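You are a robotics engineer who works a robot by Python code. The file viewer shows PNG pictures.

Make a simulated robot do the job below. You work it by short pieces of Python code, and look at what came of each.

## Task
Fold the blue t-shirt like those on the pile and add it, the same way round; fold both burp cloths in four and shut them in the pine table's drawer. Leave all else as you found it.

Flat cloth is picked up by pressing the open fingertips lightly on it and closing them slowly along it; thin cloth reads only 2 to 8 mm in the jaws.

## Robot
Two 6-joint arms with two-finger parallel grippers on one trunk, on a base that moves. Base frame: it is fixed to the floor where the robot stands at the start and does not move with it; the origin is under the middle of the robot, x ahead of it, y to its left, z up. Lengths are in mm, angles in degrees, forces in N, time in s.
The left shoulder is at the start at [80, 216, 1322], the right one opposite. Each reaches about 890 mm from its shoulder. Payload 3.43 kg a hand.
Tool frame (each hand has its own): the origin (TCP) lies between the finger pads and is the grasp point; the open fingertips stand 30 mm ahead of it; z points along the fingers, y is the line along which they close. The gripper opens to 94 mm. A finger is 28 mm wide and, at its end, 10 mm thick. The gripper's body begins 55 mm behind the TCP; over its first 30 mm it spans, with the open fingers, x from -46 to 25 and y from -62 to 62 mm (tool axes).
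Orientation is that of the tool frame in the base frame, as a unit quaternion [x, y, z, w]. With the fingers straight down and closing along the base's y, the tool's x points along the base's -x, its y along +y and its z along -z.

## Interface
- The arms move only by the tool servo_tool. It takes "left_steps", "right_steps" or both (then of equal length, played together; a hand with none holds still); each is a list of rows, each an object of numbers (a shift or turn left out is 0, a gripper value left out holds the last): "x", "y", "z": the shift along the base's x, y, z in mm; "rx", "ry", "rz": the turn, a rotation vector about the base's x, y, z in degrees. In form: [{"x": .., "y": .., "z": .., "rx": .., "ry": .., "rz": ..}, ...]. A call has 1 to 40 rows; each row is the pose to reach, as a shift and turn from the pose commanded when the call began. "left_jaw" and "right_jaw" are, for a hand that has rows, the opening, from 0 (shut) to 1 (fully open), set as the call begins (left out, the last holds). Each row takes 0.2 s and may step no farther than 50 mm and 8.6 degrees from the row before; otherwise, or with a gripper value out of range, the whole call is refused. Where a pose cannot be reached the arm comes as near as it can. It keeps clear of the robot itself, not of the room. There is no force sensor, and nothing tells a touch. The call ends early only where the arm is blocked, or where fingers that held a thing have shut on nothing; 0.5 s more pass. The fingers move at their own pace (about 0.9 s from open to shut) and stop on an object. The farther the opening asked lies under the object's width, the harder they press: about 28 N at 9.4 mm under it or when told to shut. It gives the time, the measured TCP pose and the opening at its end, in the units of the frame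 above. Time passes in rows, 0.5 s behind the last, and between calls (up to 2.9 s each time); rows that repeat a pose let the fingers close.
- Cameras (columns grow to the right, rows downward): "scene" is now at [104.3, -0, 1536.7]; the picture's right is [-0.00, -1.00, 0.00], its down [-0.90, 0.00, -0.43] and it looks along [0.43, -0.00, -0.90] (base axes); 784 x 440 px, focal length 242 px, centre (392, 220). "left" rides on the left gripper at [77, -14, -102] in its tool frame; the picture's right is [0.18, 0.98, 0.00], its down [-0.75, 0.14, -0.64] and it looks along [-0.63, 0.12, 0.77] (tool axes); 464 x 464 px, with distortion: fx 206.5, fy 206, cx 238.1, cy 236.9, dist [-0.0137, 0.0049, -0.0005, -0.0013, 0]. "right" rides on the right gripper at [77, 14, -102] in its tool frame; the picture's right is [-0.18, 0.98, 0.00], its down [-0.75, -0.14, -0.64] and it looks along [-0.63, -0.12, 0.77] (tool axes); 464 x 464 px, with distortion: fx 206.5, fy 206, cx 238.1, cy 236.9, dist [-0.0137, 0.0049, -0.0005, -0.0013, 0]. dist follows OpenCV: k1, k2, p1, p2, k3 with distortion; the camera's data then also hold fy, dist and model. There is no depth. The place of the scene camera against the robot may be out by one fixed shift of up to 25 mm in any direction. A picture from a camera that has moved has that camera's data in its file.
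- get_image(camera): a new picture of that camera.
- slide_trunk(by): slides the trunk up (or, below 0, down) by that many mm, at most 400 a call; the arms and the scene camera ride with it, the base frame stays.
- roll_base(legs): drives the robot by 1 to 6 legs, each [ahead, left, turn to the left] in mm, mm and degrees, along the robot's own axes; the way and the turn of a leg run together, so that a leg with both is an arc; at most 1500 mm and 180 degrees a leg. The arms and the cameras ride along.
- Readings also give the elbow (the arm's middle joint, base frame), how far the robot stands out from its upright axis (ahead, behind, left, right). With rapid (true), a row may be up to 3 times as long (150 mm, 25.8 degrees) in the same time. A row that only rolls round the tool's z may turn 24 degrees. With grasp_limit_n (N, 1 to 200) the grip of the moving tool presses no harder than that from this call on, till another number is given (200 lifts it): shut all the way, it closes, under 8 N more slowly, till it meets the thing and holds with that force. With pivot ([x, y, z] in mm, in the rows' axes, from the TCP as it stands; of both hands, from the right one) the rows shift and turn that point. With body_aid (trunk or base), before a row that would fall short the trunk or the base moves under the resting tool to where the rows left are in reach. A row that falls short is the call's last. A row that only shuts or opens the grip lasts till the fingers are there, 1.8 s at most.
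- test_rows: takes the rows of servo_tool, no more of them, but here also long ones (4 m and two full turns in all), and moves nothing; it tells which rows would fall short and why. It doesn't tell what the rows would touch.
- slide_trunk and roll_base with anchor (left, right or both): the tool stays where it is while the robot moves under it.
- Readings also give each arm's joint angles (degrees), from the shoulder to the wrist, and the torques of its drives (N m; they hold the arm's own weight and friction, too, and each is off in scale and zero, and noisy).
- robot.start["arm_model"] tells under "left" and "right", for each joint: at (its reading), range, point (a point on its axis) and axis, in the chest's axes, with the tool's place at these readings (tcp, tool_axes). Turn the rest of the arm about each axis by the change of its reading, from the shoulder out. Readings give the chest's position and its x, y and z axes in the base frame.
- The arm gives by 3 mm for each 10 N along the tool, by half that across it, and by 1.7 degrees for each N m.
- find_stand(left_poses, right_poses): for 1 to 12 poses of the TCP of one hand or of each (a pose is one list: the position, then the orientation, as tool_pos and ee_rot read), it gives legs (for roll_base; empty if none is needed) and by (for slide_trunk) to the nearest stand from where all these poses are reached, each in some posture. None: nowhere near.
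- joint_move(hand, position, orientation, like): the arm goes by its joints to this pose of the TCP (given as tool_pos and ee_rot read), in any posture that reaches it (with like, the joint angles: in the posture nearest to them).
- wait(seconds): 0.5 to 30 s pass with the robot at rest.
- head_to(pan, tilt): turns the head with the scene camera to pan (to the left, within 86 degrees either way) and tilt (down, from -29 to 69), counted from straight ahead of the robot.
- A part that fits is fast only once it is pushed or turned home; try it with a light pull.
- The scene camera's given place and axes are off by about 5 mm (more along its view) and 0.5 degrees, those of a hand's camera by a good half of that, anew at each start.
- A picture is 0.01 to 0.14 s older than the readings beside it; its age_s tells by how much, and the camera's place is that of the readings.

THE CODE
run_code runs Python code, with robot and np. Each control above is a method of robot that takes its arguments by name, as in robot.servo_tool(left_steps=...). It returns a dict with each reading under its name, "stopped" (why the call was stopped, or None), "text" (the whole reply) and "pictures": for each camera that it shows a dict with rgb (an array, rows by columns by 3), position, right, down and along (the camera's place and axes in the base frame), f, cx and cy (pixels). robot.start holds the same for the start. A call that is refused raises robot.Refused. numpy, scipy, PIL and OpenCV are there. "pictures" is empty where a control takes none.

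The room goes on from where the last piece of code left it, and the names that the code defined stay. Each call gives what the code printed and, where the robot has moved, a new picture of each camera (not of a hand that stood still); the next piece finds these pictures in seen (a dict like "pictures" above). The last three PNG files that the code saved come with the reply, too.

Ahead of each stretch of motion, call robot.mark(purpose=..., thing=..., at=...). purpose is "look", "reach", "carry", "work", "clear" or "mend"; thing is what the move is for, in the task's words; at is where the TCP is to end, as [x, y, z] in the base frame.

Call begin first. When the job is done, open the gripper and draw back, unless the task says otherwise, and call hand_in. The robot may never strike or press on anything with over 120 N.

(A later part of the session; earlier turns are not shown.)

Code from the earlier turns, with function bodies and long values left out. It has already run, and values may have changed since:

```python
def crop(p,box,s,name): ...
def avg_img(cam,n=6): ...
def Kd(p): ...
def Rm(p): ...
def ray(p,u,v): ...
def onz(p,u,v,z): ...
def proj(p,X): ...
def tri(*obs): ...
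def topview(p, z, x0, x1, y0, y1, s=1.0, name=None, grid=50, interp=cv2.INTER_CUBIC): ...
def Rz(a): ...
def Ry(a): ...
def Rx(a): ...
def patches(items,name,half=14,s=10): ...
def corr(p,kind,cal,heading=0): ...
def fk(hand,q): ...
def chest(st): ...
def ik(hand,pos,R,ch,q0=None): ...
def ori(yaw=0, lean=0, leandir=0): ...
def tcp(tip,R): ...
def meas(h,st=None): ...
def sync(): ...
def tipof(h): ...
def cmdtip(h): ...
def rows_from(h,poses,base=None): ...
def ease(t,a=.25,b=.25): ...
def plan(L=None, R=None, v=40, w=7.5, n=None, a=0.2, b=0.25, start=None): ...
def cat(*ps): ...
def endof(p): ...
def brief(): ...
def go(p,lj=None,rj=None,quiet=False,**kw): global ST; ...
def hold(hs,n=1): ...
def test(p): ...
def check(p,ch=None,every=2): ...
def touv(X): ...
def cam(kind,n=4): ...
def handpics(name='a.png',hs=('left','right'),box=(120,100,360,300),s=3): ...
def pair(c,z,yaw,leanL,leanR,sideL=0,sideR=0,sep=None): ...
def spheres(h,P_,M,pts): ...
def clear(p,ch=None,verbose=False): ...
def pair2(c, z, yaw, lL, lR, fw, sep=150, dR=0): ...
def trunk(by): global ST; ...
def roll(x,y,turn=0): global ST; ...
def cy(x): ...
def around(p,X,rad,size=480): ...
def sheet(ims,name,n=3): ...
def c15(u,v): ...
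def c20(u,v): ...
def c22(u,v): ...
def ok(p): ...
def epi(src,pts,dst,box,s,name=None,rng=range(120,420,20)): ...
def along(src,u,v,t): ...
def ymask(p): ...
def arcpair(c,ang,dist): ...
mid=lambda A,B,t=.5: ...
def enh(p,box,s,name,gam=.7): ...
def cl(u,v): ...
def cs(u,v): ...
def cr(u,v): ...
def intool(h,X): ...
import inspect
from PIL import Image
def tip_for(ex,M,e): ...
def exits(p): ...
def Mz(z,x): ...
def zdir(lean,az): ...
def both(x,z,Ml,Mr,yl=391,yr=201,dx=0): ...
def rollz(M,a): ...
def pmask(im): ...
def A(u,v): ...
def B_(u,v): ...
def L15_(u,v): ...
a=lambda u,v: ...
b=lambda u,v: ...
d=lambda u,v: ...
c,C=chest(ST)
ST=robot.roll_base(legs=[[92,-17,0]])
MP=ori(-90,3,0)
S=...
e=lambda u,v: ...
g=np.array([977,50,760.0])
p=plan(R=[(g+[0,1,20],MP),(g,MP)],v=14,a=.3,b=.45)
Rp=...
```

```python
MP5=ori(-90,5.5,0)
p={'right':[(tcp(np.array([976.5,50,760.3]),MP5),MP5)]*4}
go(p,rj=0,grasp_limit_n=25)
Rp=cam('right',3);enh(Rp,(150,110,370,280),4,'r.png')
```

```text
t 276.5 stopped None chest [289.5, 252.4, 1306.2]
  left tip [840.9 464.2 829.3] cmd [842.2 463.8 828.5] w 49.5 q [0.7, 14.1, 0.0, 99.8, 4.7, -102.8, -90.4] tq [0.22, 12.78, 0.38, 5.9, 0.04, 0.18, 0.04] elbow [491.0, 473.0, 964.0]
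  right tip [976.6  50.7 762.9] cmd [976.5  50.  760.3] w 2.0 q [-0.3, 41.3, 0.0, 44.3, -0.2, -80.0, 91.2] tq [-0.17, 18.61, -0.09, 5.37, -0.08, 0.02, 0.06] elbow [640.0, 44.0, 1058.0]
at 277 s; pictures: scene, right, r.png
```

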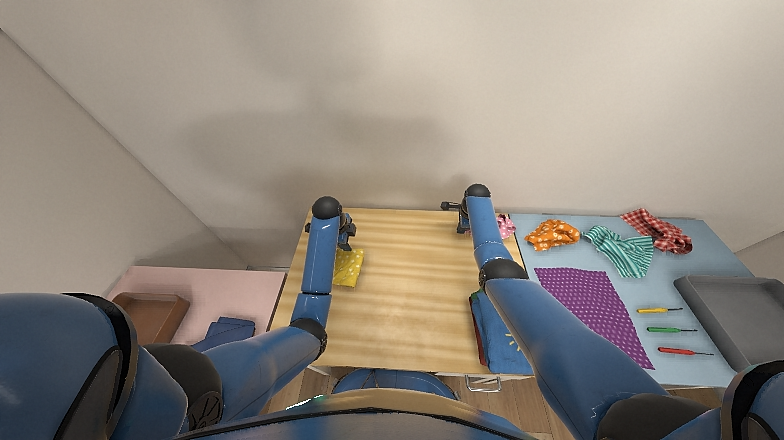

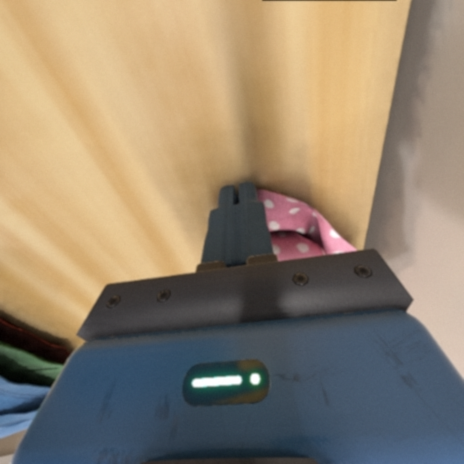

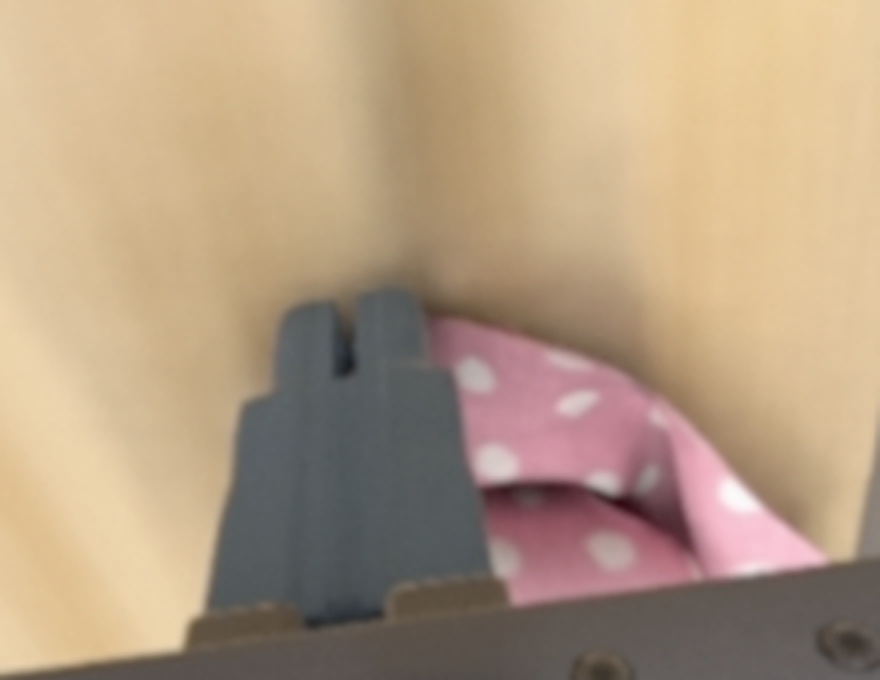

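```python
MR12=Mz(zdir(64,62),(0,1,0.5)); ML12=ori(-95+180,80,-95)
ML0=cmdtip('left')[1]
Rw=[((968,66,815),mid(MP5,MR12,.15)),((935,135,930),mid(MP5,MR12,.5)),((885,215,1060),mid(MP5,MR12,.85)),((850,255,1150),MR12)]
Lw=[((842,462,840),mid(ML0,ML12,.15)),((845,455,865),mid(ML0,ML12,.5)),((848,445,895),mid(ML0,ML12,.85)),((850,440,910),ML12)]
p=plan(L=Lw,R=Rw,v=30,w=7,a=.25,b=.4)
print(len(p['left']));clear(p);check(p,every=6)
print(ok(p))
```

```text
38
arm gap [286, 286, 286, 286, 287, 288, 289, 292, 295, 299, 304, 309, 314, 321, 321, 321, 321, 320, 313, 307, 300, 294, 288, 284, 280, 277, 275, 275, 275, 276, 278, 281, 283, 285, 287, 288, 289, 289]
over table [74, 76, 79, 84, 89, 96, 105, 114, 123, 118, 113, 108, 103, 98, 93, 89, 85, 82, 79, 78, 77, 77, 78, 80, 83, 86, 89, 93, 97, 101, 104, 107, 110, 113, 115, 116, 117, 117]
ik err [0, 0, 0, 0, 0, 0, 0, 0, 0, 0, 0, 0, 0, 0, 0, 9, 31, 52, 73, 94, 115, 136, 157, 176, 194, 210, 225, 238, 250, 260, 268, 276, 282, 287, 291, 294, 295, 296]
left 0 [836. 466. 858.] q [   1.   14.    0.  100.    5. -102.  -91.] err 0.0 elbow [490. 473. 964.]
left 6 [831. 466. 864.] q [   2.    8.    0.  107.    8.  -93. -105.] err 0.0 elbow [452. 474. 953.]
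left 12 [824. 470. 873.] q [  12.   -2.    0.  111.   30.  -74. -148.] err 0.0 elbow [392. 475. 943.]
left 15 [825. 472. 877.] q [  17.   -2.    0.  108.   45.  -73. -172.] err 9.7 elbow [391. 477. 943.]
left 16 [825. 473. 878.] q [  16.   -1.    0.  109.   45.  -74. -172.] err 31.1 elbow [394. 478. 943.]
left 17 [826. 474. 880.] q [  15.   -1.    0.  109.   45.  -75. -172.] err 52.5 elbow [398. 479. 944.]
left 18 [827. 474. 881.] q [  15.    0.    0.  110.   45.  -76. -172.] err 73.7 elbow [402. 480. 944.]
left 19 [829. 475. 883.] q [  15.    1.    0.  111.   46.  -78. -172.] err 94.9 elbow [407. 481. 945.]
left 20 [830. 475. 885.] q [  14.    2.    0.  111.   47.  -79. -172.] err 115.9 elbow [413. 482. 945.]
left 21 [832. 475. 887.] q [  14.    3.    0.  112.   48.  -82. -172.] err 136.8 elbow [420. 484. 946.]
left 22 [834. 475. 890.] q [  14.    4.    0.  112.   49.  -84. -172.] err 157.4 elbow [428. 486. 948.]
left 23 [836. 475. 892.] q [  15.    6.    0.  112.   52.  -87. -172.] err 176.8 elbow [436. 489. 950.]
left 24 [838. 475. 895.] q [  15.    7.    0.  112.   54.  -90. -172.] err 194.6 elbow [446. 492. 952.]
left 25 [840. 475. 897.] q [  16.    9.    0.  112.   57.  -93. -172.] err 210.8 elbow [455. 496. 954.]
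left 26 [842. 474. 900.] q [  16.   10.    0.  111.   59.  -96. -172.] err 225.4 elbow [464. 500. 957.]
left 27 [844. 474. 902.] q [  17.   12.    0.  111.   62.  -99. -172.] err 238.5 elbow [472. 503. 960.]
left 28 [845. 473. 904.] q [  17.   13.    0.  110.   65. -101. -172.] err 250.1 elbow [479. 507. 962.]
left 29 [847. 472. 906.] q [  18.   15.    0.  110.   68. -104. -172.] err 260.2 elbow [486. 510. 965.]
left 30 [848. 472. 908.] q [  18.   16.    0.  109.   70. -106. -172.] err 268.9 elbow [492. 513. 968.]
left 31 [849. 471. 910.] q [  18.   17.    0.  109.   72. -108. -172.] err 276.4 elbow [498. 515. 970.]
left 32 [850. 471. 912.] q [  18.   18.    0.  109.   74. -110. -172.] err 282.5 elbow [503. 518. 972.]
left 33 [851. 470. 913.] q [  19.   18.    0.  108.   76. -111. -172.] err 287.5 elbow [506. 519. 974.]
left 34 [852. 470. 914.] q [  19.   19.    0.  108.   77. -112. -172.] err 291.3 elbow [509. 521. 976.]
left 35 [852. 470. 915.] q [  19.   19.    0.  108.   78. -113. -172.] err 294.0 elbow [511. 522. 977.]
left 36 [852. 469. 915.] q [  19.   20.    0.  108.   78. -113. -172.] err 295.6 elbow [513. 522. 977.]
left 37 [853. 469. 915.] q [  19.   20.    0.  107.   79. -114. -172.] err 296.2 elbow [513. 522. 978.]
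right 0 [974.  50. 791.] q [ -0.  41.   0.  43.   0. -79.  91.] err 0.0 elbow [ 641.   43. 1060.]
right 6 [967.  57. 827.] q [  1.  37.   0.  58.   6. -87.  90.] err 0.0 elbow [ 619.   38. 1038.]
right 12 [947.  87. 899.] q [  3.  30.   0.  80.  18. -96.  92.] err 0.0 elbow [ 589.   32. 1013.]
right 18 [919. 132. 973.] q [   2.   26.    0.   96.   32. -100.  100.] err 0.0 elbow [567.  34. 998.]
right 24 [ 885.  178. 1050.] q [  1.  23.   0. 110.  43. -99. 110.] err 0.0 elbow [551.  39. 989.]
right 30 [ 854.  215. 1124.] q [ -2.  24.   0. 120.  48. -98. 120.] err 0.0 elbow [554.  47. 990.]
right 36 [ 838.  231. 1162.] q [ -4.  25.   0. 125.  50. -98. 126.] err 0.0 elbow [562.  53. 995.]
right 37 [ 837.  231. 1163.] q [ -4.  26.   0. 125.  50. -98. 126.] err 0.0 elbow [562.  53. 996.]
left hand would fall short: row 17, 18, 19, 20, 21, 22, 23, 24, 25, 26, 27, 28, 29, 30, 31, 32, 33, 34, 35, 36, 37, 38 (row 17: joint 6 at its end (1 is at the shoulder); short by 3.0 mm and 9.0 degrees; another posture of the arm reaches the last pose; with body_aid the robot looks for a place from which the rows are in reach)
False
at 277 s; pictures: scene
```

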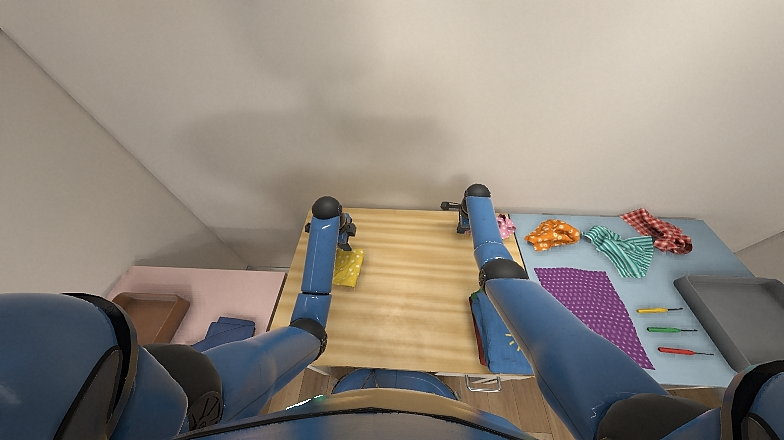

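```python
ML12=ori(-90,74,-85)
MR12=Mz(zdir(66,62),(0,1,0.5))
Rw=[((968,66,815),mid(MP5,MR12,.15)),((935,130,935),mid(MP5,MR12,.5)),((885,205,1075),mid(MP5,MR12,.85)),((850,245,1175),MR12)]
Lw=[((842,462,845),mid(ML0,ML12,.15)),((845,455,885),mid(ML0,ML12,.5)),((848,445,925),mid(ML0,ML12,.85)),((850,440,940),ML12)]
p=plan(L=Lw,R=Rw,v=32,w=7,a=.25,b=.45)
print(len(p['left']));clear(p);check(p,every=8)
if ok(p):
    robot.mark(purpose='carry',thing='pink burp cloth: lift it by one corner over the middle of the table',at=[float(x) for x in p['right'][-1][0]])
    go(p,lj=56)
    S=cam('scene',3); Lp=cam('left',3); Rp=cam('right',3)
    c=enh(S,(320,150,480,300),6,'s.png')
    Image.fromarray(Rp['rgb'].astype('uint8')).resize((928,928),Image.LANCZOS).save('r.png')
    Image.fromarray(Lp['rgb'].astype('uint8')).resize((928,928),Image.LANCZOS).save('l.png')
```

```text
23
arm gap [287, 289, 292, 297, 304, 310, 316, 321, 321, 310, 297, 286, 278, 273, 272, 273, 276, 279, 283, 286, 288, 290, 291]
over table [75, 82, 94, 109, 127, 148, 155, 155, 150, 146, 142, 138, 132, 126, 122, 120, 118, 116, 114, 112, 111, 111, 110]
left 0 [836. 466. 859.] q [   1.   14.    0.   99.    5. -103.  -90.] err 0.0 elbow [491. 473. 965.]
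left 8 [841. 474. 908.] q [  16.   20.    0.   93.   42. -109.  -91.] err 0.0 elbow [516. 514. 977.]
left 16 [846. 470. 945.] q [  22.   24.    0.   78.   72. -110.  -90.] err 0.0 elbow [533. 539. 990.]
left 22 [847. 469. 948.] q [  22.   25.    0.   74.   76. -109.  -91.] err 0.0 elbow [536. 541. 993.]
right 0 [973.  50. 793.] q [ -0.  41.   0.  44.   0. -80.  91.] err 0.0 elbow [ 639.   43. 1058.]
right 8 [926. 115. 958.] q [   3.   27.    0.   93.   29. -100.   97.] err 0.0 elbow [ 571.   30. 1001.]
right 16 [ 855.  203. 1140.] q [ -0.  25.   0. 121.  51. -99. 120.] err 0.0 elbow [562.  41. 995.]
right 22 [ 837.  221. 1187.] q [ -2.  28.   0. 126.  53. -99. 127.] err 0.0 elbow [ 574.   47. 1003.]
t 281.5 stopped None chest [290.4, 252.2, 1306.2]
  left tip [849.7 440.8 940.3] cmd [850. 440. 940.] w 55.8 q [22.0, 24.6, 0.0, 74.5, 76.1, -109.7, -90.9] tq [0.67, 15.73, 0.56, 5.58, 1.12, 0.04, -0.01] elbow [536.0, 541.0, 991.9]
  right tip [ 849.5  245.3 1175.4] cmd [ 850.  245. 1175.] w 2.0 q [-1.8, 27.8, 0.0, 126.2, 52.4, -99.3, 127.6] tq [-0.12, 15.86, 0.2, 4.81, 0.41, 0.92, 0.03] elbow [575.0, 48.0, 1003.0]
at 282 s; pictures: scene, right, left, s.png, r.png, l.png
```

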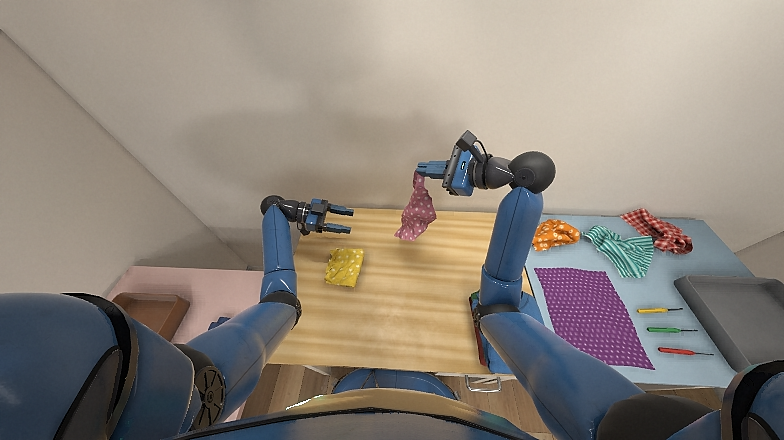

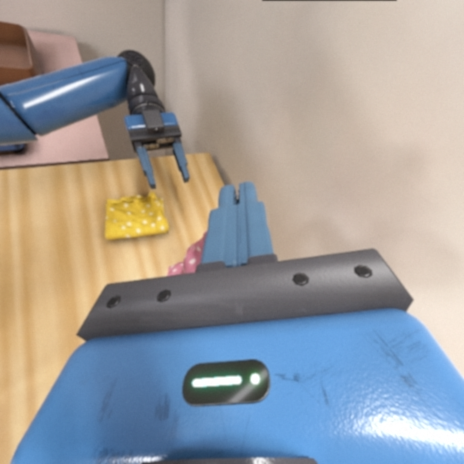

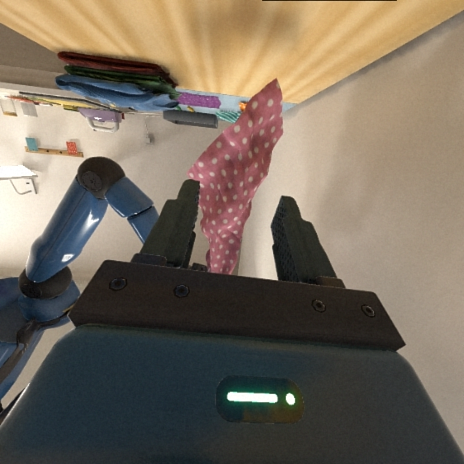

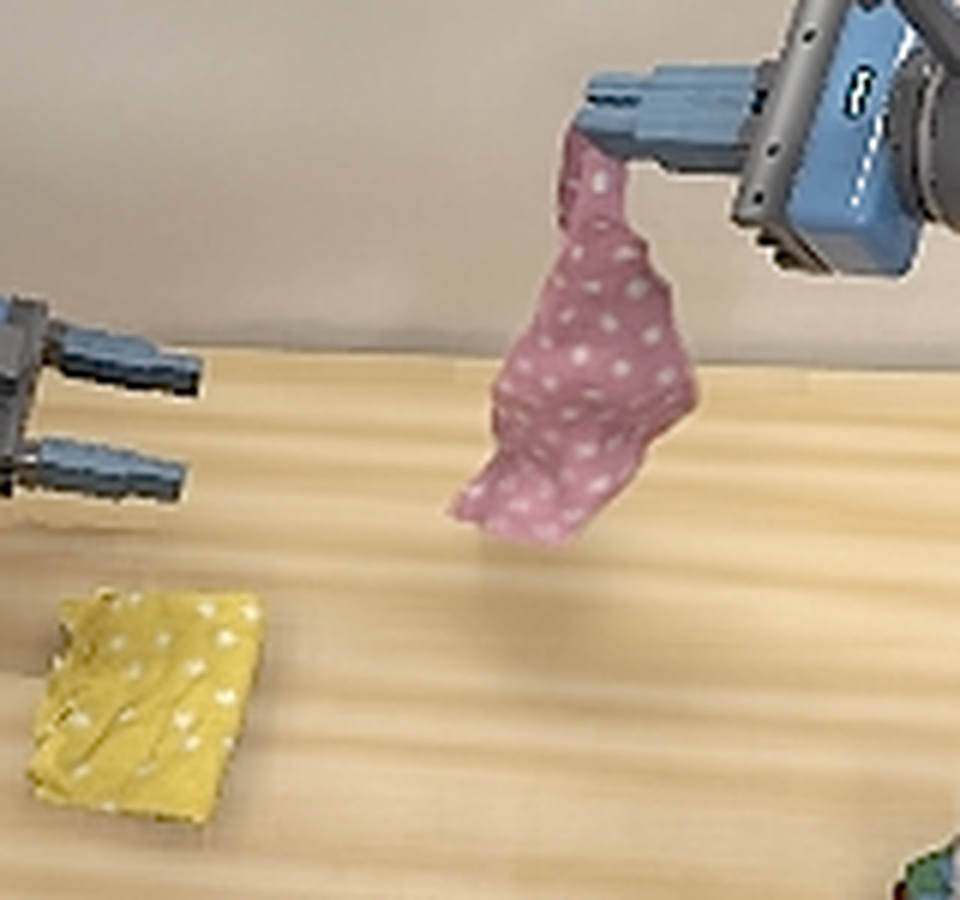

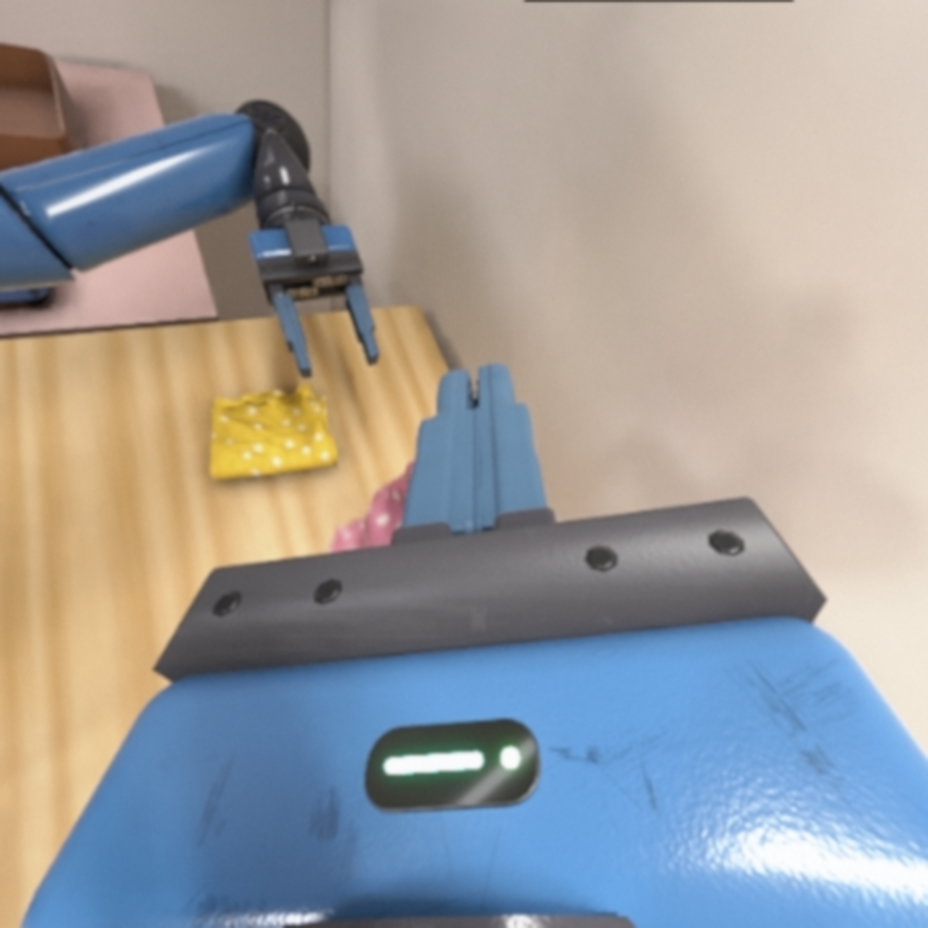

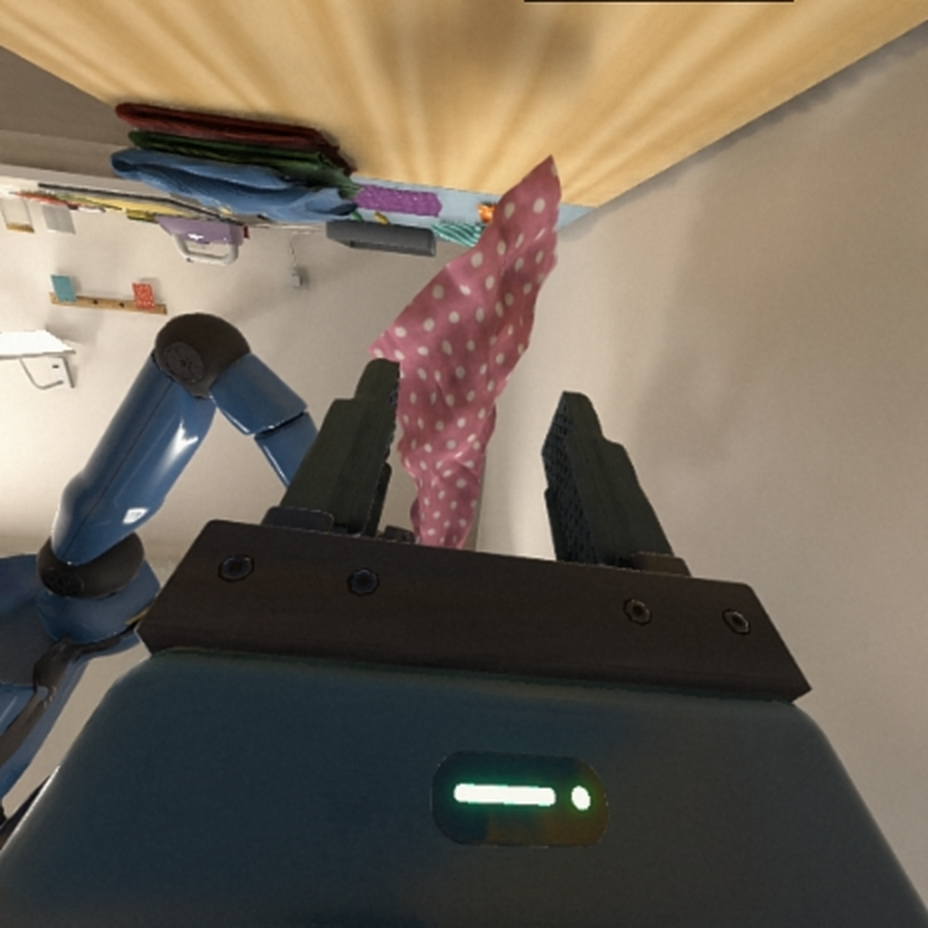

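```python
S=cam('scene',5); Lp=cam('left',4); Rp=cam('right',3)
enh(S,(385,160,450,250),11,'s.png');enh(Lp,(160,60,310,290),4.4,'l.png');enh(Rp,(150,215,230,290),8,'r.png')
print(tri((S,394.8,235.3),(Lp,184,175)))
```

```text
(array([798.6, 294.2, 948.5]), [5.0, 5.0])
at 285 s; pictures: s.png, l.png, r.png
```

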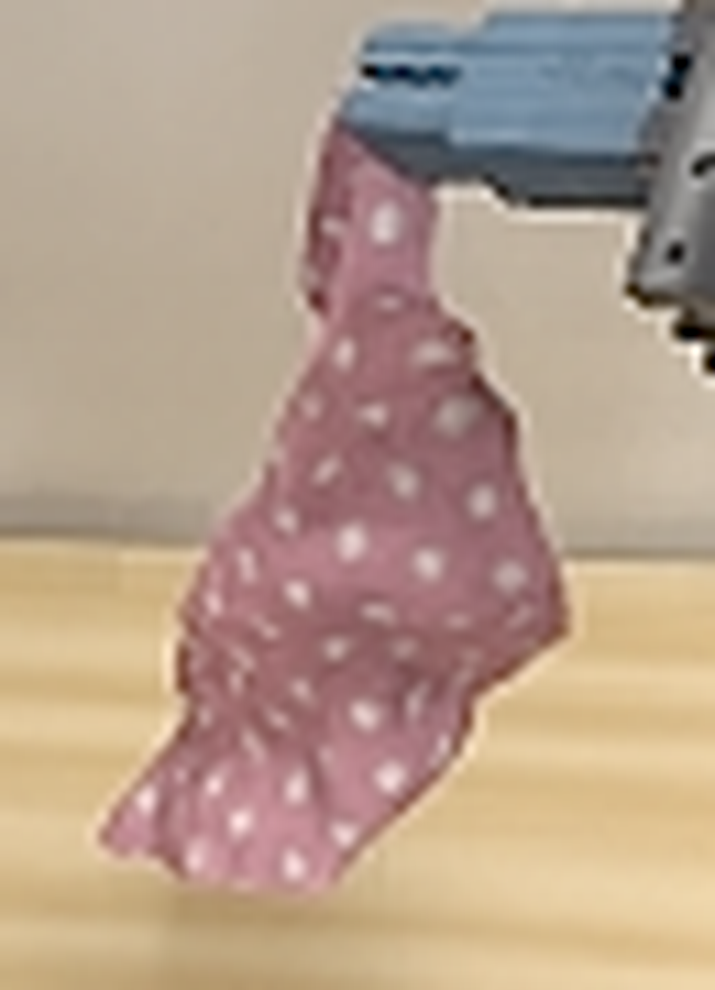

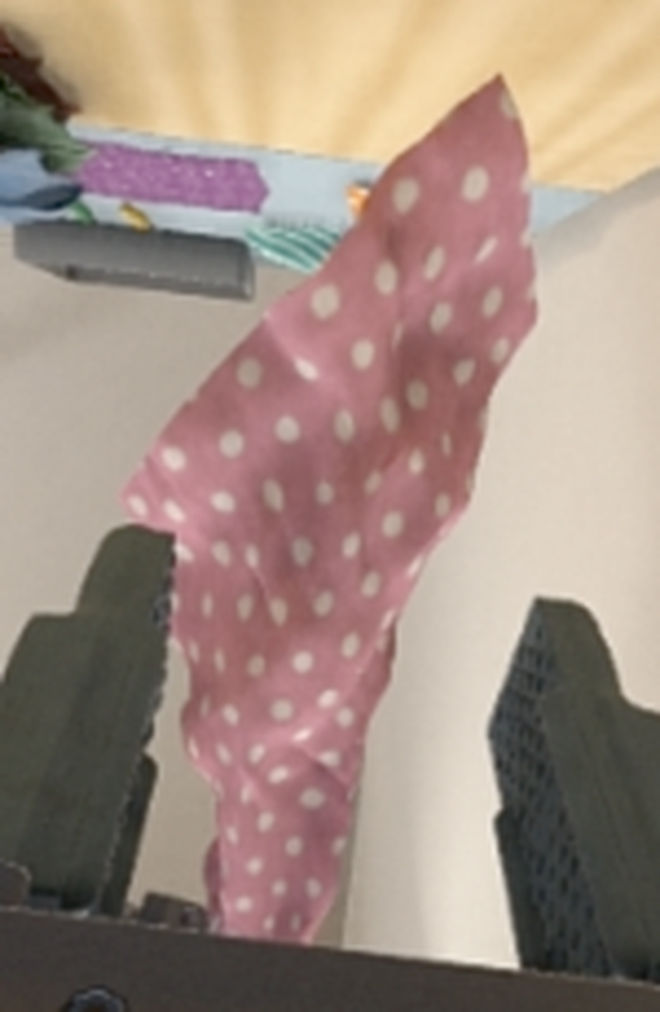

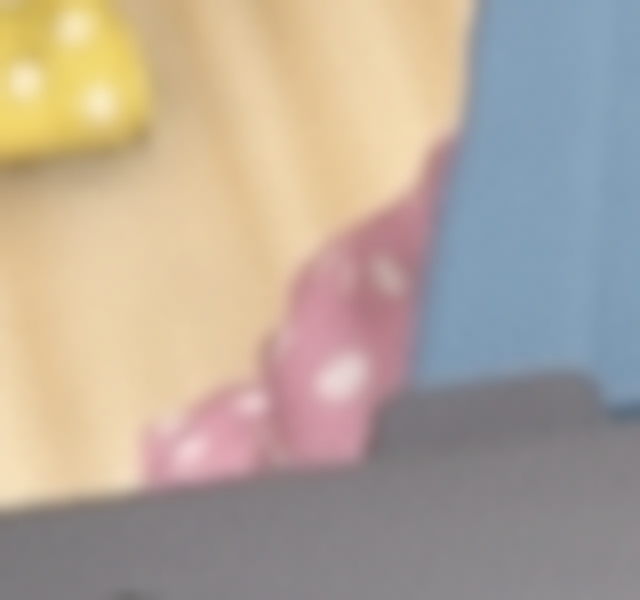

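```python
s_=lambda u,v:(S,385+u/11-.5,160+v/11-.5); l_=lambda u,v:(Lp,160+u/4.4-.5,60+v/4.4-.5); r_=lambda u,v:(Rp,150+u/8-.5,215+v/8-.5)
for nm,lp in [('F',l_(120,497)),('low',l_(499,73)),('side',l_(536,310))]:
    for sn,sp in [('tipL',s_(100,843)),('near1',s_(190,885)),('near2',s_(330,890)),('right',s_(568,630))]:
        print(nm,sn,tri(lp,sp))
print(tri(l_(120,497),r_(143,428)),proj(S,tri(l_(120,497),r_(143,428))[0]))
epi(Lp,[l_(120,497)[1:],l_(499,73)[1:],l_(173,459)[1:],l_(249,372)[1:],l_(325,301)[1:]],S,(385,200,450,250),14,'e.png',range(200,420,20))
```

```text
F tipL (array([801. , 297.9, 943.3]), [3.0, 3.0])
F near1 (array([794.6, 272. , 944.3]), [1.4, 1.4])
F near2 (array([791.6, 234.1, 950.1]), [0.1, 0.1])
F right (array([814.7, 177.6, 981.5]), [37.5, 37.5])
low tipL (array([890.1, 306.7, 824.6]), [4.6, 4.6])
low near1 (array([891.8, 276.2, 813. ]), [10.9, 10.9])
low near2 (array([902.9, 229.1, 800.3]), [10.7, 10.7])
low right (array([957.9, 152.9, 808.3]), [36.5, 36.5])
side tipL (array([889.2, 309.9, 865.2]), [27.1, 27.1])
side near1 (array([890.1, 282. , 859. ]), [35.3, 35.3])
side near2 (array([900.3, 237.8, 853.8]), [38.7, 38.7])
side right (array([958.1, 158.2, 866.7]), [0.6, 0.6])
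(array([801.6, 271.9, 945.2]), [5.8, 5.8]) [[402.1 237.4]]
at 285 s; pictures: e.png
```

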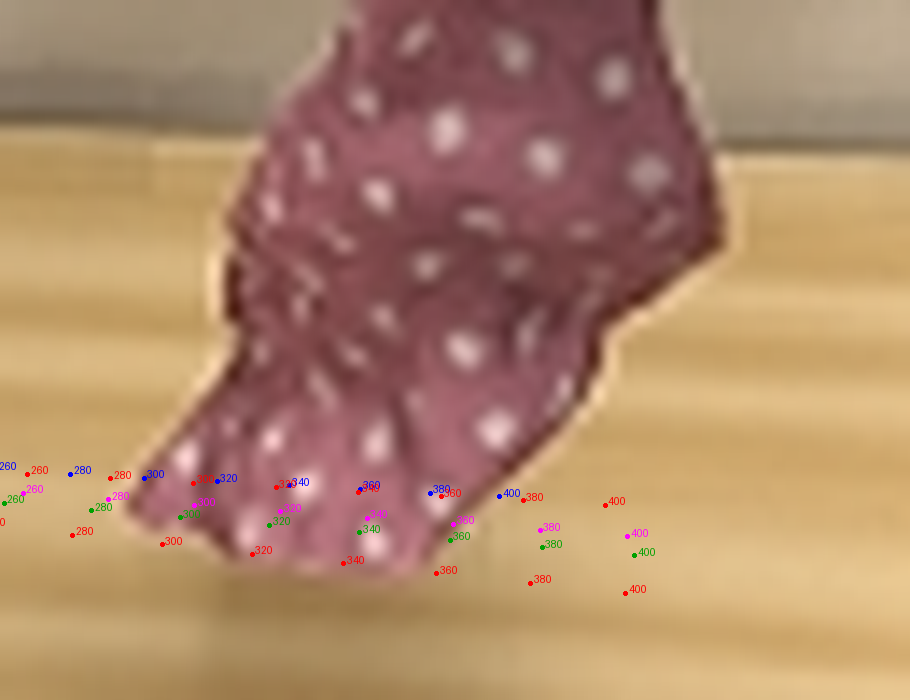

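```python
ch=chest(ST);qL=ST['left_joint angles']
for tip,az in [((730,310,955),-40),((735,290,955),-25),((790,235,950),-10),((790,235,950),-30),((860,330,950),-20),((860,330,950),0)]:
    for lean in (65,78):
        M=ori(az,lean,az);q,e,pts=ik('left',tcp(np.array(tip,float),M),M,ch,qL);print(tip,az,lean,np.round(q),round(e),np.round(pts[3]))
ML13=ori(-45,72,-45)
p=plan(L=[((775,375,948),mid(ML12,ML13,.55)),((742,312,955),ML13)],v=28,w=6,a=.3,b=.4);clear(p);print(ok(p))
```

```text
(730, 310, 955) -40 65 [ -7. -22.   0. 137.  36. -59. -36.] 0 [264. 481. 957.]
(730, 310, 955) -40 78 [ -4. -27.   0. 130.  56. -44. -56.] 0 [237. 477. 966.]
(735, 290, 955) -25 65 [-28. -23.   0. 137.  -2. -49.   2.] 0 [270. 518. 958.]
(735, 290, 955) -25 78 [-28. -28.   0. 131.  -5. -25.   5.] 0 [244. 532. 969.]
(790, 235, 950) -10 65 [-44.  -7.   0. 124. -34. -60.  34.] 0 [359. 476. 942.]
(790, 235, 950) -10 78 [-46. -12.   0. 118. -52. -45.  51.] 0 [339. 496. 944.]
(790, 235, 950) -30 65 [-29. -11.   0. 127.   2. -51.  -2.] 0 [340. 484. 943.]
(790, 235, 950) -30 78 [-29. -16.   0. 121.   4. -28.  -4.] 0 [312. 498. 947.]
(860, 330, 950) -20 65 [-14.  -6.   0. 122.   8. -52.  -8.] 0 [366. 469. 942.]
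(860, 330, 950) -20 78 [-13. -11.   0. 117.  15. -30. -15.] 0 [336. 476. 943.]
(860, 330, 950) 0 65 [-27.  -4.   0. 120. -29. -57.  28.] 0 [377. 464. 942.]
(860, 330, 950) 0 78 [-29.  -8.   0. 115. -45. -40.  44.] 0 [352. 477. 942.]
arm gap [289, 284, 276, 266, 258, 250, 243, 237, 233, 231, 228]
over table [111, 112, 113, 116, 119, 122, 125, 128, 130, 131, 132]
True
at 285 s; pictures: scene
```

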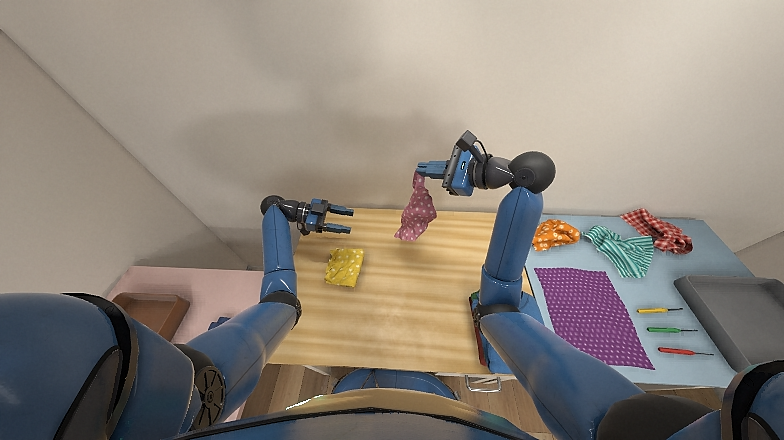

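```python
LPd,SPd=Lp,S
Ld=[(135,505),(173,459),(175,510),(232,443),(223,501),(249,372),(288,429),(183,552),(221,552),(273,493),(306,367),(325,301),(362,353),(344,425),(385,277),(404,194),(475,184),(433,262)]
Sd=[(293,862),(343,832),(390,775),(295,787),(365,712),(240,820),(198,858),(213,785),(147,795),(442,745),(417,700),(303,688),(253,745),(277,718),(180,780),(203,717)]
for i,l in enumerate(Ld):
    o=[]
    for j,s in enumerate(Sd):
        X,e=tri(l_(*l),s_(*s))
        if e[0]<2.6: o.append((s,np.round(X).astype(int).tolist(),e[0]))
    print(l,o)
```

```text
(135, 505) [((293, 862), [798, 245, 951], 0.3), ((198, 858), [800, 270, 947], 0.2)]
(173, 459) [((293, 862), [811, 244, 934], 0.3), ((198, 858), [812, 271, 931], 0.9)]
(175, 510) [((343, 832), [810, 232, 953], 1.2), ((240, 820), [813, 260, 949], 0.2)]
(232, 443) [((343, 832), [829, 231, 927], 2.1), ((240, 820), [830, 260, 925], 1.1), ((147, 795), [832, 287, 925], 2.0)]
(223, 501) [((390, 775), [830, 219, 951], 1.0), ((295, 787), [828, 246, 946], 0.8), ((213, 785), [828, 268, 944], 0.7), ((147, 795), [827, 287, 940], 2.3), ((180, 780), [829, 278, 943], 0.1)]
(249, 372) [((293, 862), [834, 244, 903], 2.1)]
(288, 429) [((390, 775), [852, 218, 922], 0.1), ((295, 787), [849, 245, 920], 1.9), ((213, 785), [847, 269, 918], 1.7), ((180, 780), [847, 279, 918], 1.0)]
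(183, 552) [((390, 775), [815, 221, 971], 0.9), ((295, 787), [815, 246, 966], 0.9), ((213, 785), [816, 268, 961], 0.7), ((147, 795), [815, 286, 957], 2.2), ((180, 780), [817, 277, 960], 0.1)]
(221, 552) [((442, 745), [828, 207, 972], 0.7), ((253, 745), [829, 258, 963], 0.2)]
(273, 493) [((442, 745), [848, 205, 947], 1.2), ((253, 745), [845, 258, 941], 0.6)]
(306, 367) [((295, 787), [857, 245, 901], 2.1), ((213, 785), [855, 269, 902], 2.0), ((147, 795), [852, 289, 901], 0.2)]
(325, 301) [((343, 832), [861, 229, 878], 0.3), ((240, 820), [859, 260, 881], 0.7)]
(362, 353) [((390, 775), [876, 216, 892], 1.9)]
(344, 425) [((365, 712), [874, 226, 920], 1.9), ((253, 745), [866, 259, 916], 2.4), ((277, 718), [870, 252, 918], 1.5), ((203, 717), [868, 274, 918], 2.0)]
(385, 277) [((295, 787), [880, 244, 871], 1.0), ((213, 785), [876, 270, 873], 1.0), ((147, 795), [872, 290, 874], 0.8), ((180, 780), [875, 280, 875], 1.7)]
(404, 194) [((343, 832), [885, 227, 843], 0.2), ((240, 820), [881, 261, 849], 0.8)]
(475, 184) [((390, 775), [913, 213, 835], 1.1), ((295, 787), [905, 244, 840], 1.1), ((213, 785), [899, 271, 845], 0.9), ((180, 780), [897, 281, 847], 0.2)]
(433, 262) [((390, 775), [899, 214, 860], 1.6), ((180, 780), [886, 281, 867], 2.4)]
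at 285 s; pictures: none, as the robot has not moved
```

```python
ML13=ori(-38,72,-38)
p=plan(L=[((778,372,950),mid(ML12,ML13,.55)),((742,300,958),ML13)],v=28,w=6,a=.3,b=.4)
if ok(p):
    robot.mark(purpose='reach',thing='second corner of the pink burp cloth',at=[float(x) for x in p['left'][-1][0]])
    go(p,lj=56)
    S=cam('scene',5); Lp=cam('left',4)
    enh(S,(375,160,450,260),10,'s.png');Image.fromarray(Lp['rgb'].astype('uint8')).resize((928,928),Image.LANCZOS).save('l.png')
    for X in [(792,234,950),(795,272,944),(801,298,943)]: print(proj(Lp,np.array(X,float)))
```

```text
t 288.4 stopped None chest [290.2, 252.2, 1306.2]
  left tip [741.  300.2 958.6] cmd [742. 300. 958.] w 55.8 q [-9.8, -23.5, 0.0, 133.1, 39.3, -47.3, -39.0] tq [1.05, 2.57, 0.93, 6.44, 0.64, 0.82, -0.04] elbow [257.0, 486.0, 959.1]
  right tip [ 849.2  245.2 1175.6] cmd [ 850.  245. 1175.] w 2.0 q [-1.8, 27.8, 0.0, 126.2, 52.3, -99.3, 127.6] tq [-0.09, 15.39, 0.05, 4.61, 0.38, 1.05, 0.01] elbow [575.0, 48.0, 1003.0]
[[216.8 174.2]]
[[249.3 175.8]]
[[276.  180.6]]
at 288 s; pictures: scene, left, s.png, l.png
```

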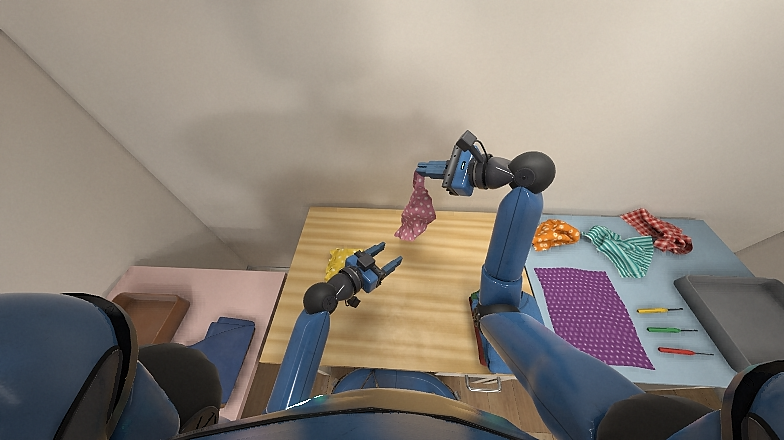

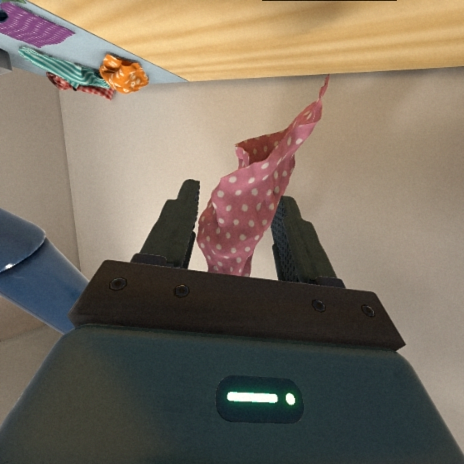

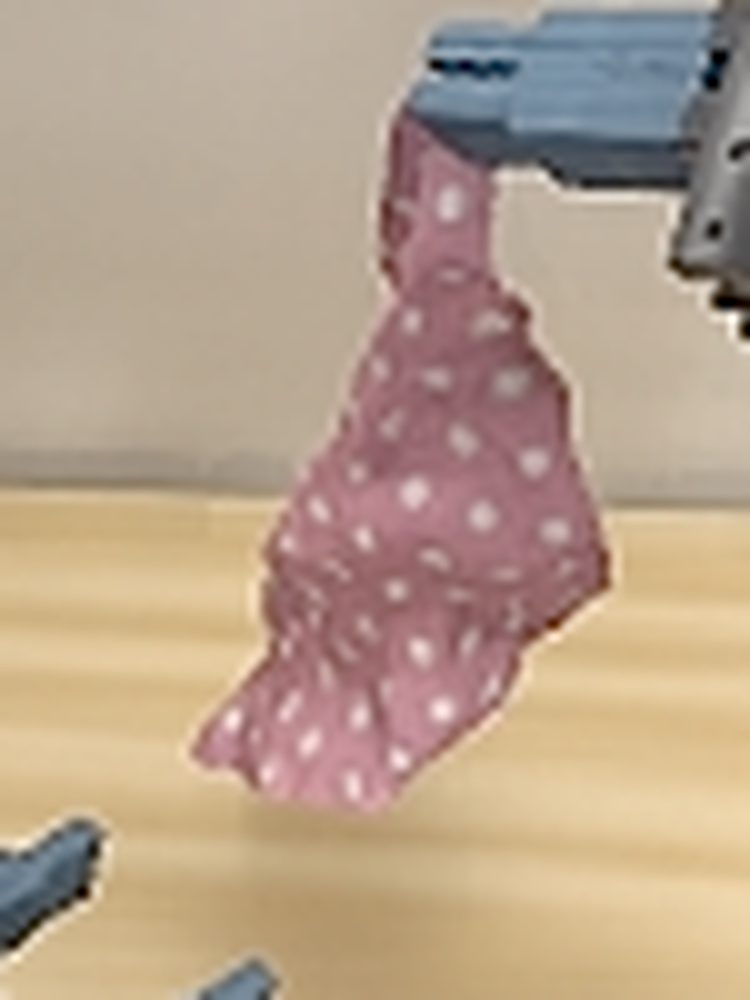

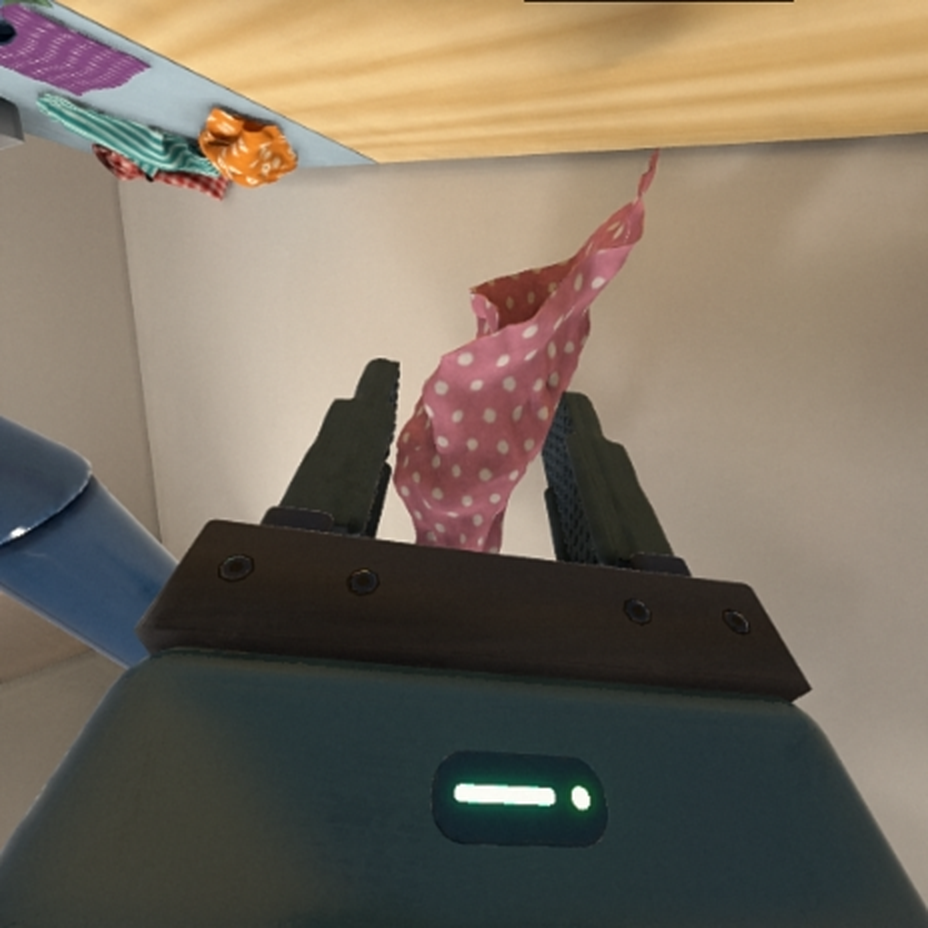

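```python
enh(Lp,(185,100,335,280),6,'l.png')
l0=lambda u,v:(LPd,160+u/4.4-.5,60+v/4.4-.5)
epi(LPd,[l0(*x)[1:] for x in [(135,505),(173,459),(175,510),(232,443),(249,372),(325,301)]],Lp,(185,100,335,280),6,'e.png',range(280,400,20))
```

```text
at 288 s; pictures: l.png, e.png
```

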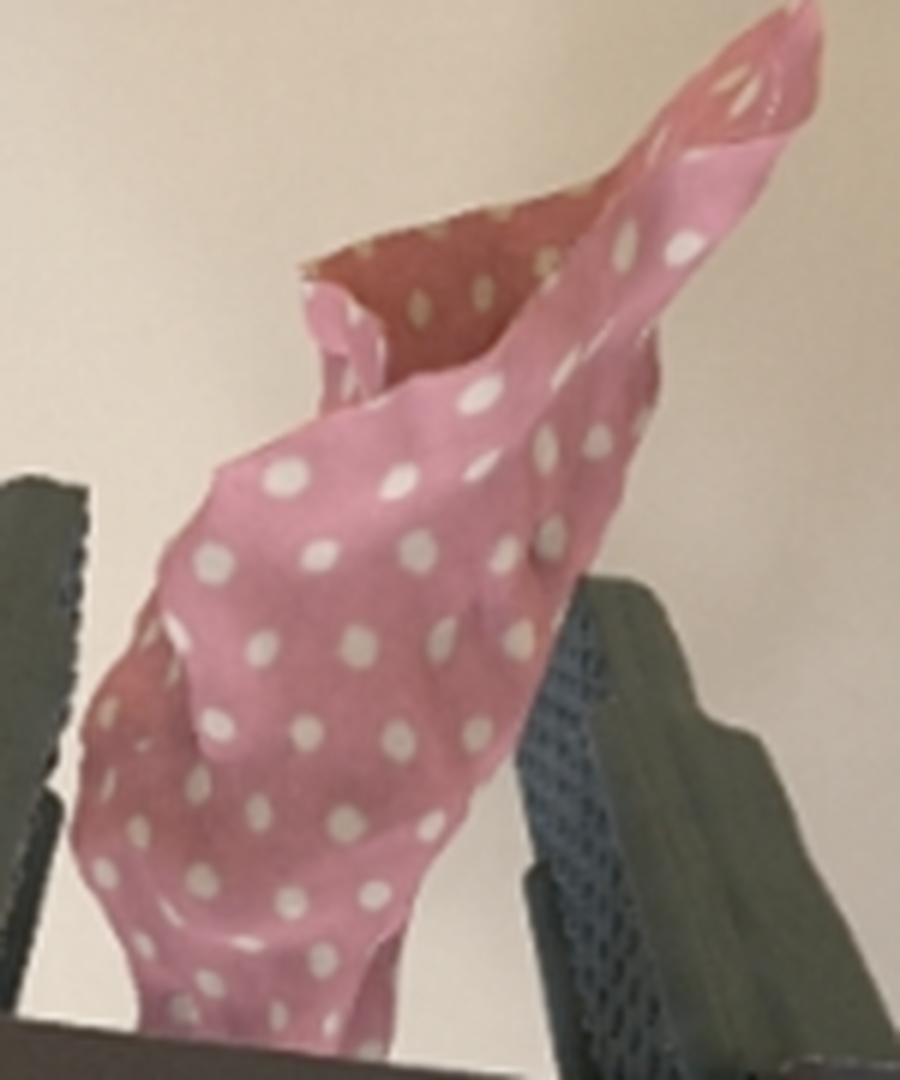

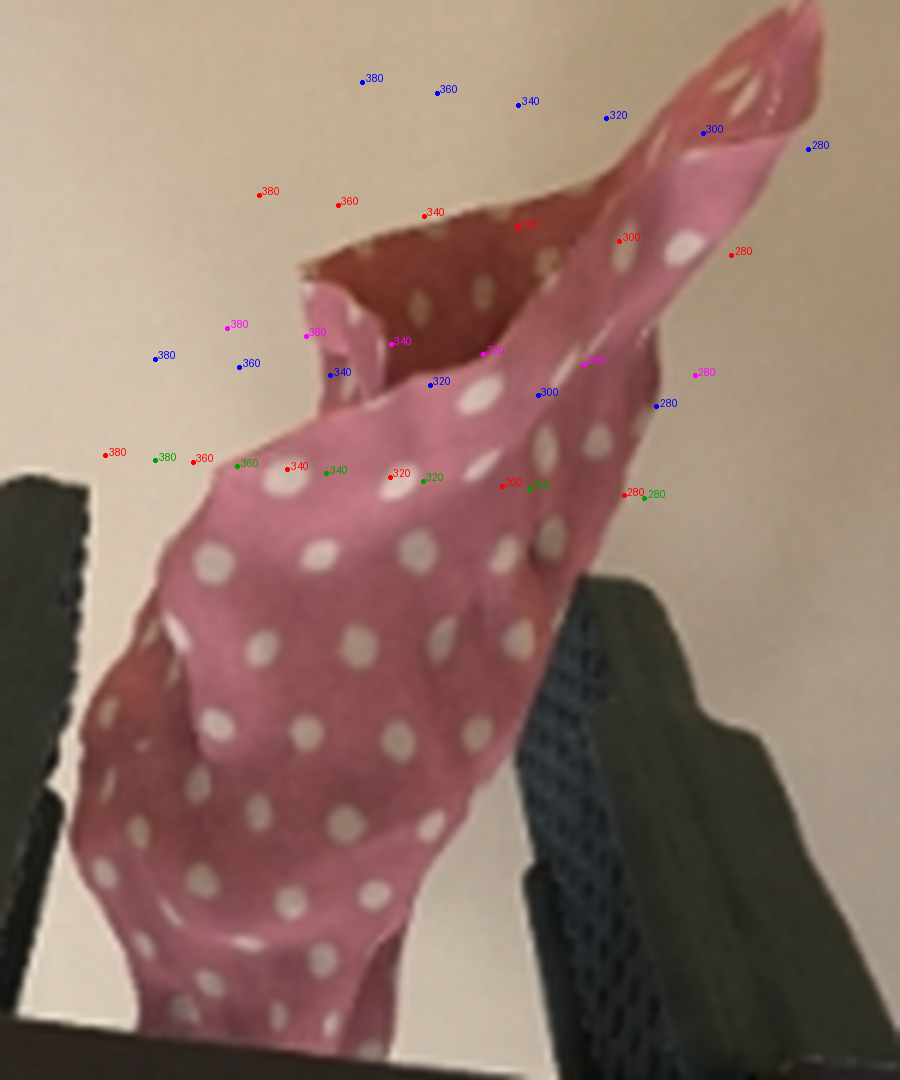

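```python
l1=lambda u,v:(Lp,185+u/6-.5,100+v/6-.5)
Nd=[(285,477),(398,482),(482,465),(480,395),(213,563),(320,555),(418,551),(504,555),(545,450),(597,442),(551,537),(262,648),(358,647),(442,638),(519,640),(177,631),(217,725),(307,733),(398,741),(477,734),(568,368),(624,245),(684,247),(548,281),(375,403)]
for i,l in enumerate(Ld):
    o=[]
    for j,s in enumerate(Nd):
        X,e=tri(l0(*l),l1(*s))
        if e[0]<1.5: o.append((s,np.round(X).astype(int).tolist(),e[0]))
    print(l,o)
print('F',tri(l0(120,497),l1(218,468)))
print('low',tri(l0(499,73),(Lp,329,74.5)))
print('G?',tri(l0(536,310),l1(297,266)),tri(l1(297,266),s_(568,630)))
```

```text
(135, 505) [((285, 477), [798, 250, 951], 0.6), ((398, 482), [800, 271, 948], 0.3)]
(173, 459) [((480, 395), [813, 277, 932], 0.4)]
(175, 510) [((285, 477), [812, 240, 953], 0.6), ((398, 482), [813, 264, 949], 0.2)]
(232, 443) [((568, 368), [831, 283, 925], 0.4)]
(223, 501) [((482, 465), [829, 272, 944], 0.4), ((545, 450), [829, 284, 941], 1.3)]
(249, 372) [((624, 245), [835, 286, 904], 0.3), ((684, 247), [835, 297, 903], 0.2)]
(288, 429) []
(183, 552) [((320, 555), [815, 249, 966], 0.4), ((418, 551), [816, 269, 961], 0.5), ((504, 555), [817, 286, 958], 0.6)]
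(221, 552) [((320, 555), [829, 240, 968], 1.4), ((418, 551), [829, 262, 962], 0.4), ((504, 555), [829, 280, 959], 0.2)]
(273, 493) [((545, 450), [845, 276, 940], 0.6), ((597, 442), [844, 286, 937], 0.5)]
(306, 367) [((624, 245), [853, 279, 901], 0.9), ((684, 247), [852, 291, 901], 0.4)]
(325, 301) []
(362, 353) []
(344, 425) []
(385, 277) []
(404, 194) []
(475, 184) []
(433, 262) []
F (array([792.2, 239.6, 950.9]), [1.4, 1.4])
low (array([898.4, 288.9, 823.6]), [1.3, 1.3])
G? (array([968.2, 123.4, 886.7]), [22.5, 22.5]) (array([916.7, 162.5, 912.9]), [3.1, 3.1])
at 288 s; pictures: none, as the robot has not moved
```

```python
S=cam('scene',8)
s2=lambda u,v:(S,385+u/14-.5,175+v/14-.5)
enh(S,(385,175,450,245),14,'s.png',gam=.6)
for lp in [(72,830),(80,740),(160,610),(163,560),(200,752),(297,266),(105,874),(139,830),(108,712),(177,631),(217,725),(213,563)]:
    o=[]
    for sn in [(568,630),(470,700),(455,745),(515,420),(510,575),(517,615),(483,500),(428,563),(455,412),(442,745),(390,775),(343,832),(417,700),(365,712)]:
        X,e=tri(l1(*lp),s_(*sn))
        if e[0]<4: o.append((sn,np.round(X).astype(int).tolist(),e[0]))
    print(lp,o)
enh(Lp,(185,165,260,280),9,'l.png',gam=.8)
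```

```text
(72, 830) [((470, 700), [797, 208, 1034], 2.4), ((517, 615), [814, 195, 1045], 0.6), ((442, 745), [788, 215, 1029], 3.7), ((390, 775), [779, 225, 1024], 1.6), ((343, 832), [767, 236, 1016], 2.3), ((417, 700), [794, 217, 1032], 2.3)]
(80, 740) [((568, 630), [826, 182, 1028], 1.1), ((470, 700), [806, 203, 1018], 1.4), ((455, 745), [797, 208, 1014], 1.3), ((442, 745), [796, 211, 1014], 0.2), ((390, 775), [787, 222, 1009], 1.8), ((343, 832), [774, 233, 1003], 0.9)]
(160, 610) [((568, 630), [852, 178, 998], 2.3), ((470, 700), [828, 201, 991], 0.4), ((455, 745), [818, 207, 987], 2.3), ((442, 745), [817, 209, 987], 1.1), ((390, 775), [806, 221, 984], 1.0), ((343, 832), [790, 233, 980], 0.1)]
(163, 560) [((568, 630), [858, 175, 987], 0.3), ((470, 700), [833, 199, 982], 2.8), ((455, 745), [823, 204, 979], 0.1), ((442, 745), [821, 207, 978], 1.1), ((390, 775), [810, 219, 976], 3.1), ((343, 832), [794, 231, 972], 2.0)]
(200, 752) [((365, 712), [808, 231, 1011], 1.5)]
(297, 266) [((568, 630), [917, 162, 913], 3.1), ((455, 745), [868, 197, 915], 2.2), ((442, 745), [866, 200, 916], 3.5)]
(105, 874) [((510, 575), [820, 200, 1055], 1.3), ((417, 700), [793, 221, 1038], 2.9), ((365, 712), [788, 231, 1035], 0.9)]
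(139, 830) [((510, 575), [829, 199, 1045], 2.4), ((417, 700), [801, 221, 1029], 3.8), ((365, 712), [795, 231, 1026], 0.1)]
(108, 712) [((568, 630), [833, 182, 1021], 2.5), ((470, 700), [812, 204, 1012], 0.2), ((455, 745), [803, 209, 1008], 2.5), ((517, 615), [831, 190, 1021], 3.5), ((442, 745), [802, 211, 1007], 1.3), ((390, 775), [792, 222, 1004], 0.7), ((343, 832), [778, 233, 997], 0.2)]
(177, 631) [((470, 700), [828, 204, 994], 2.3), ((517, 615), [850, 190, 1001], 1.0), ((442, 745), [817, 211, 990], 3.7), ((390, 775), [806, 223, 987], 1.5), ((343, 832), [790, 234, 982], 2.2), ((417, 700), [823, 214, 993], 2.7)]
(217, 725) [((365, 712), [812, 231, 1005], 1.7)]
(213, 563) [((470, 700), [839, 202, 979], 2.3), ((517, 615), [863, 188, 986], 1.1), ((442, 745), [827, 210, 976], 3.7), ((390, 775), [815, 222, 974], 1.5), ((343, 832), [799, 234, 970], 2.2), ((417, 700), [834, 213, 979], 2.9)]
at 288 s; pictures: s.png, l.png
```

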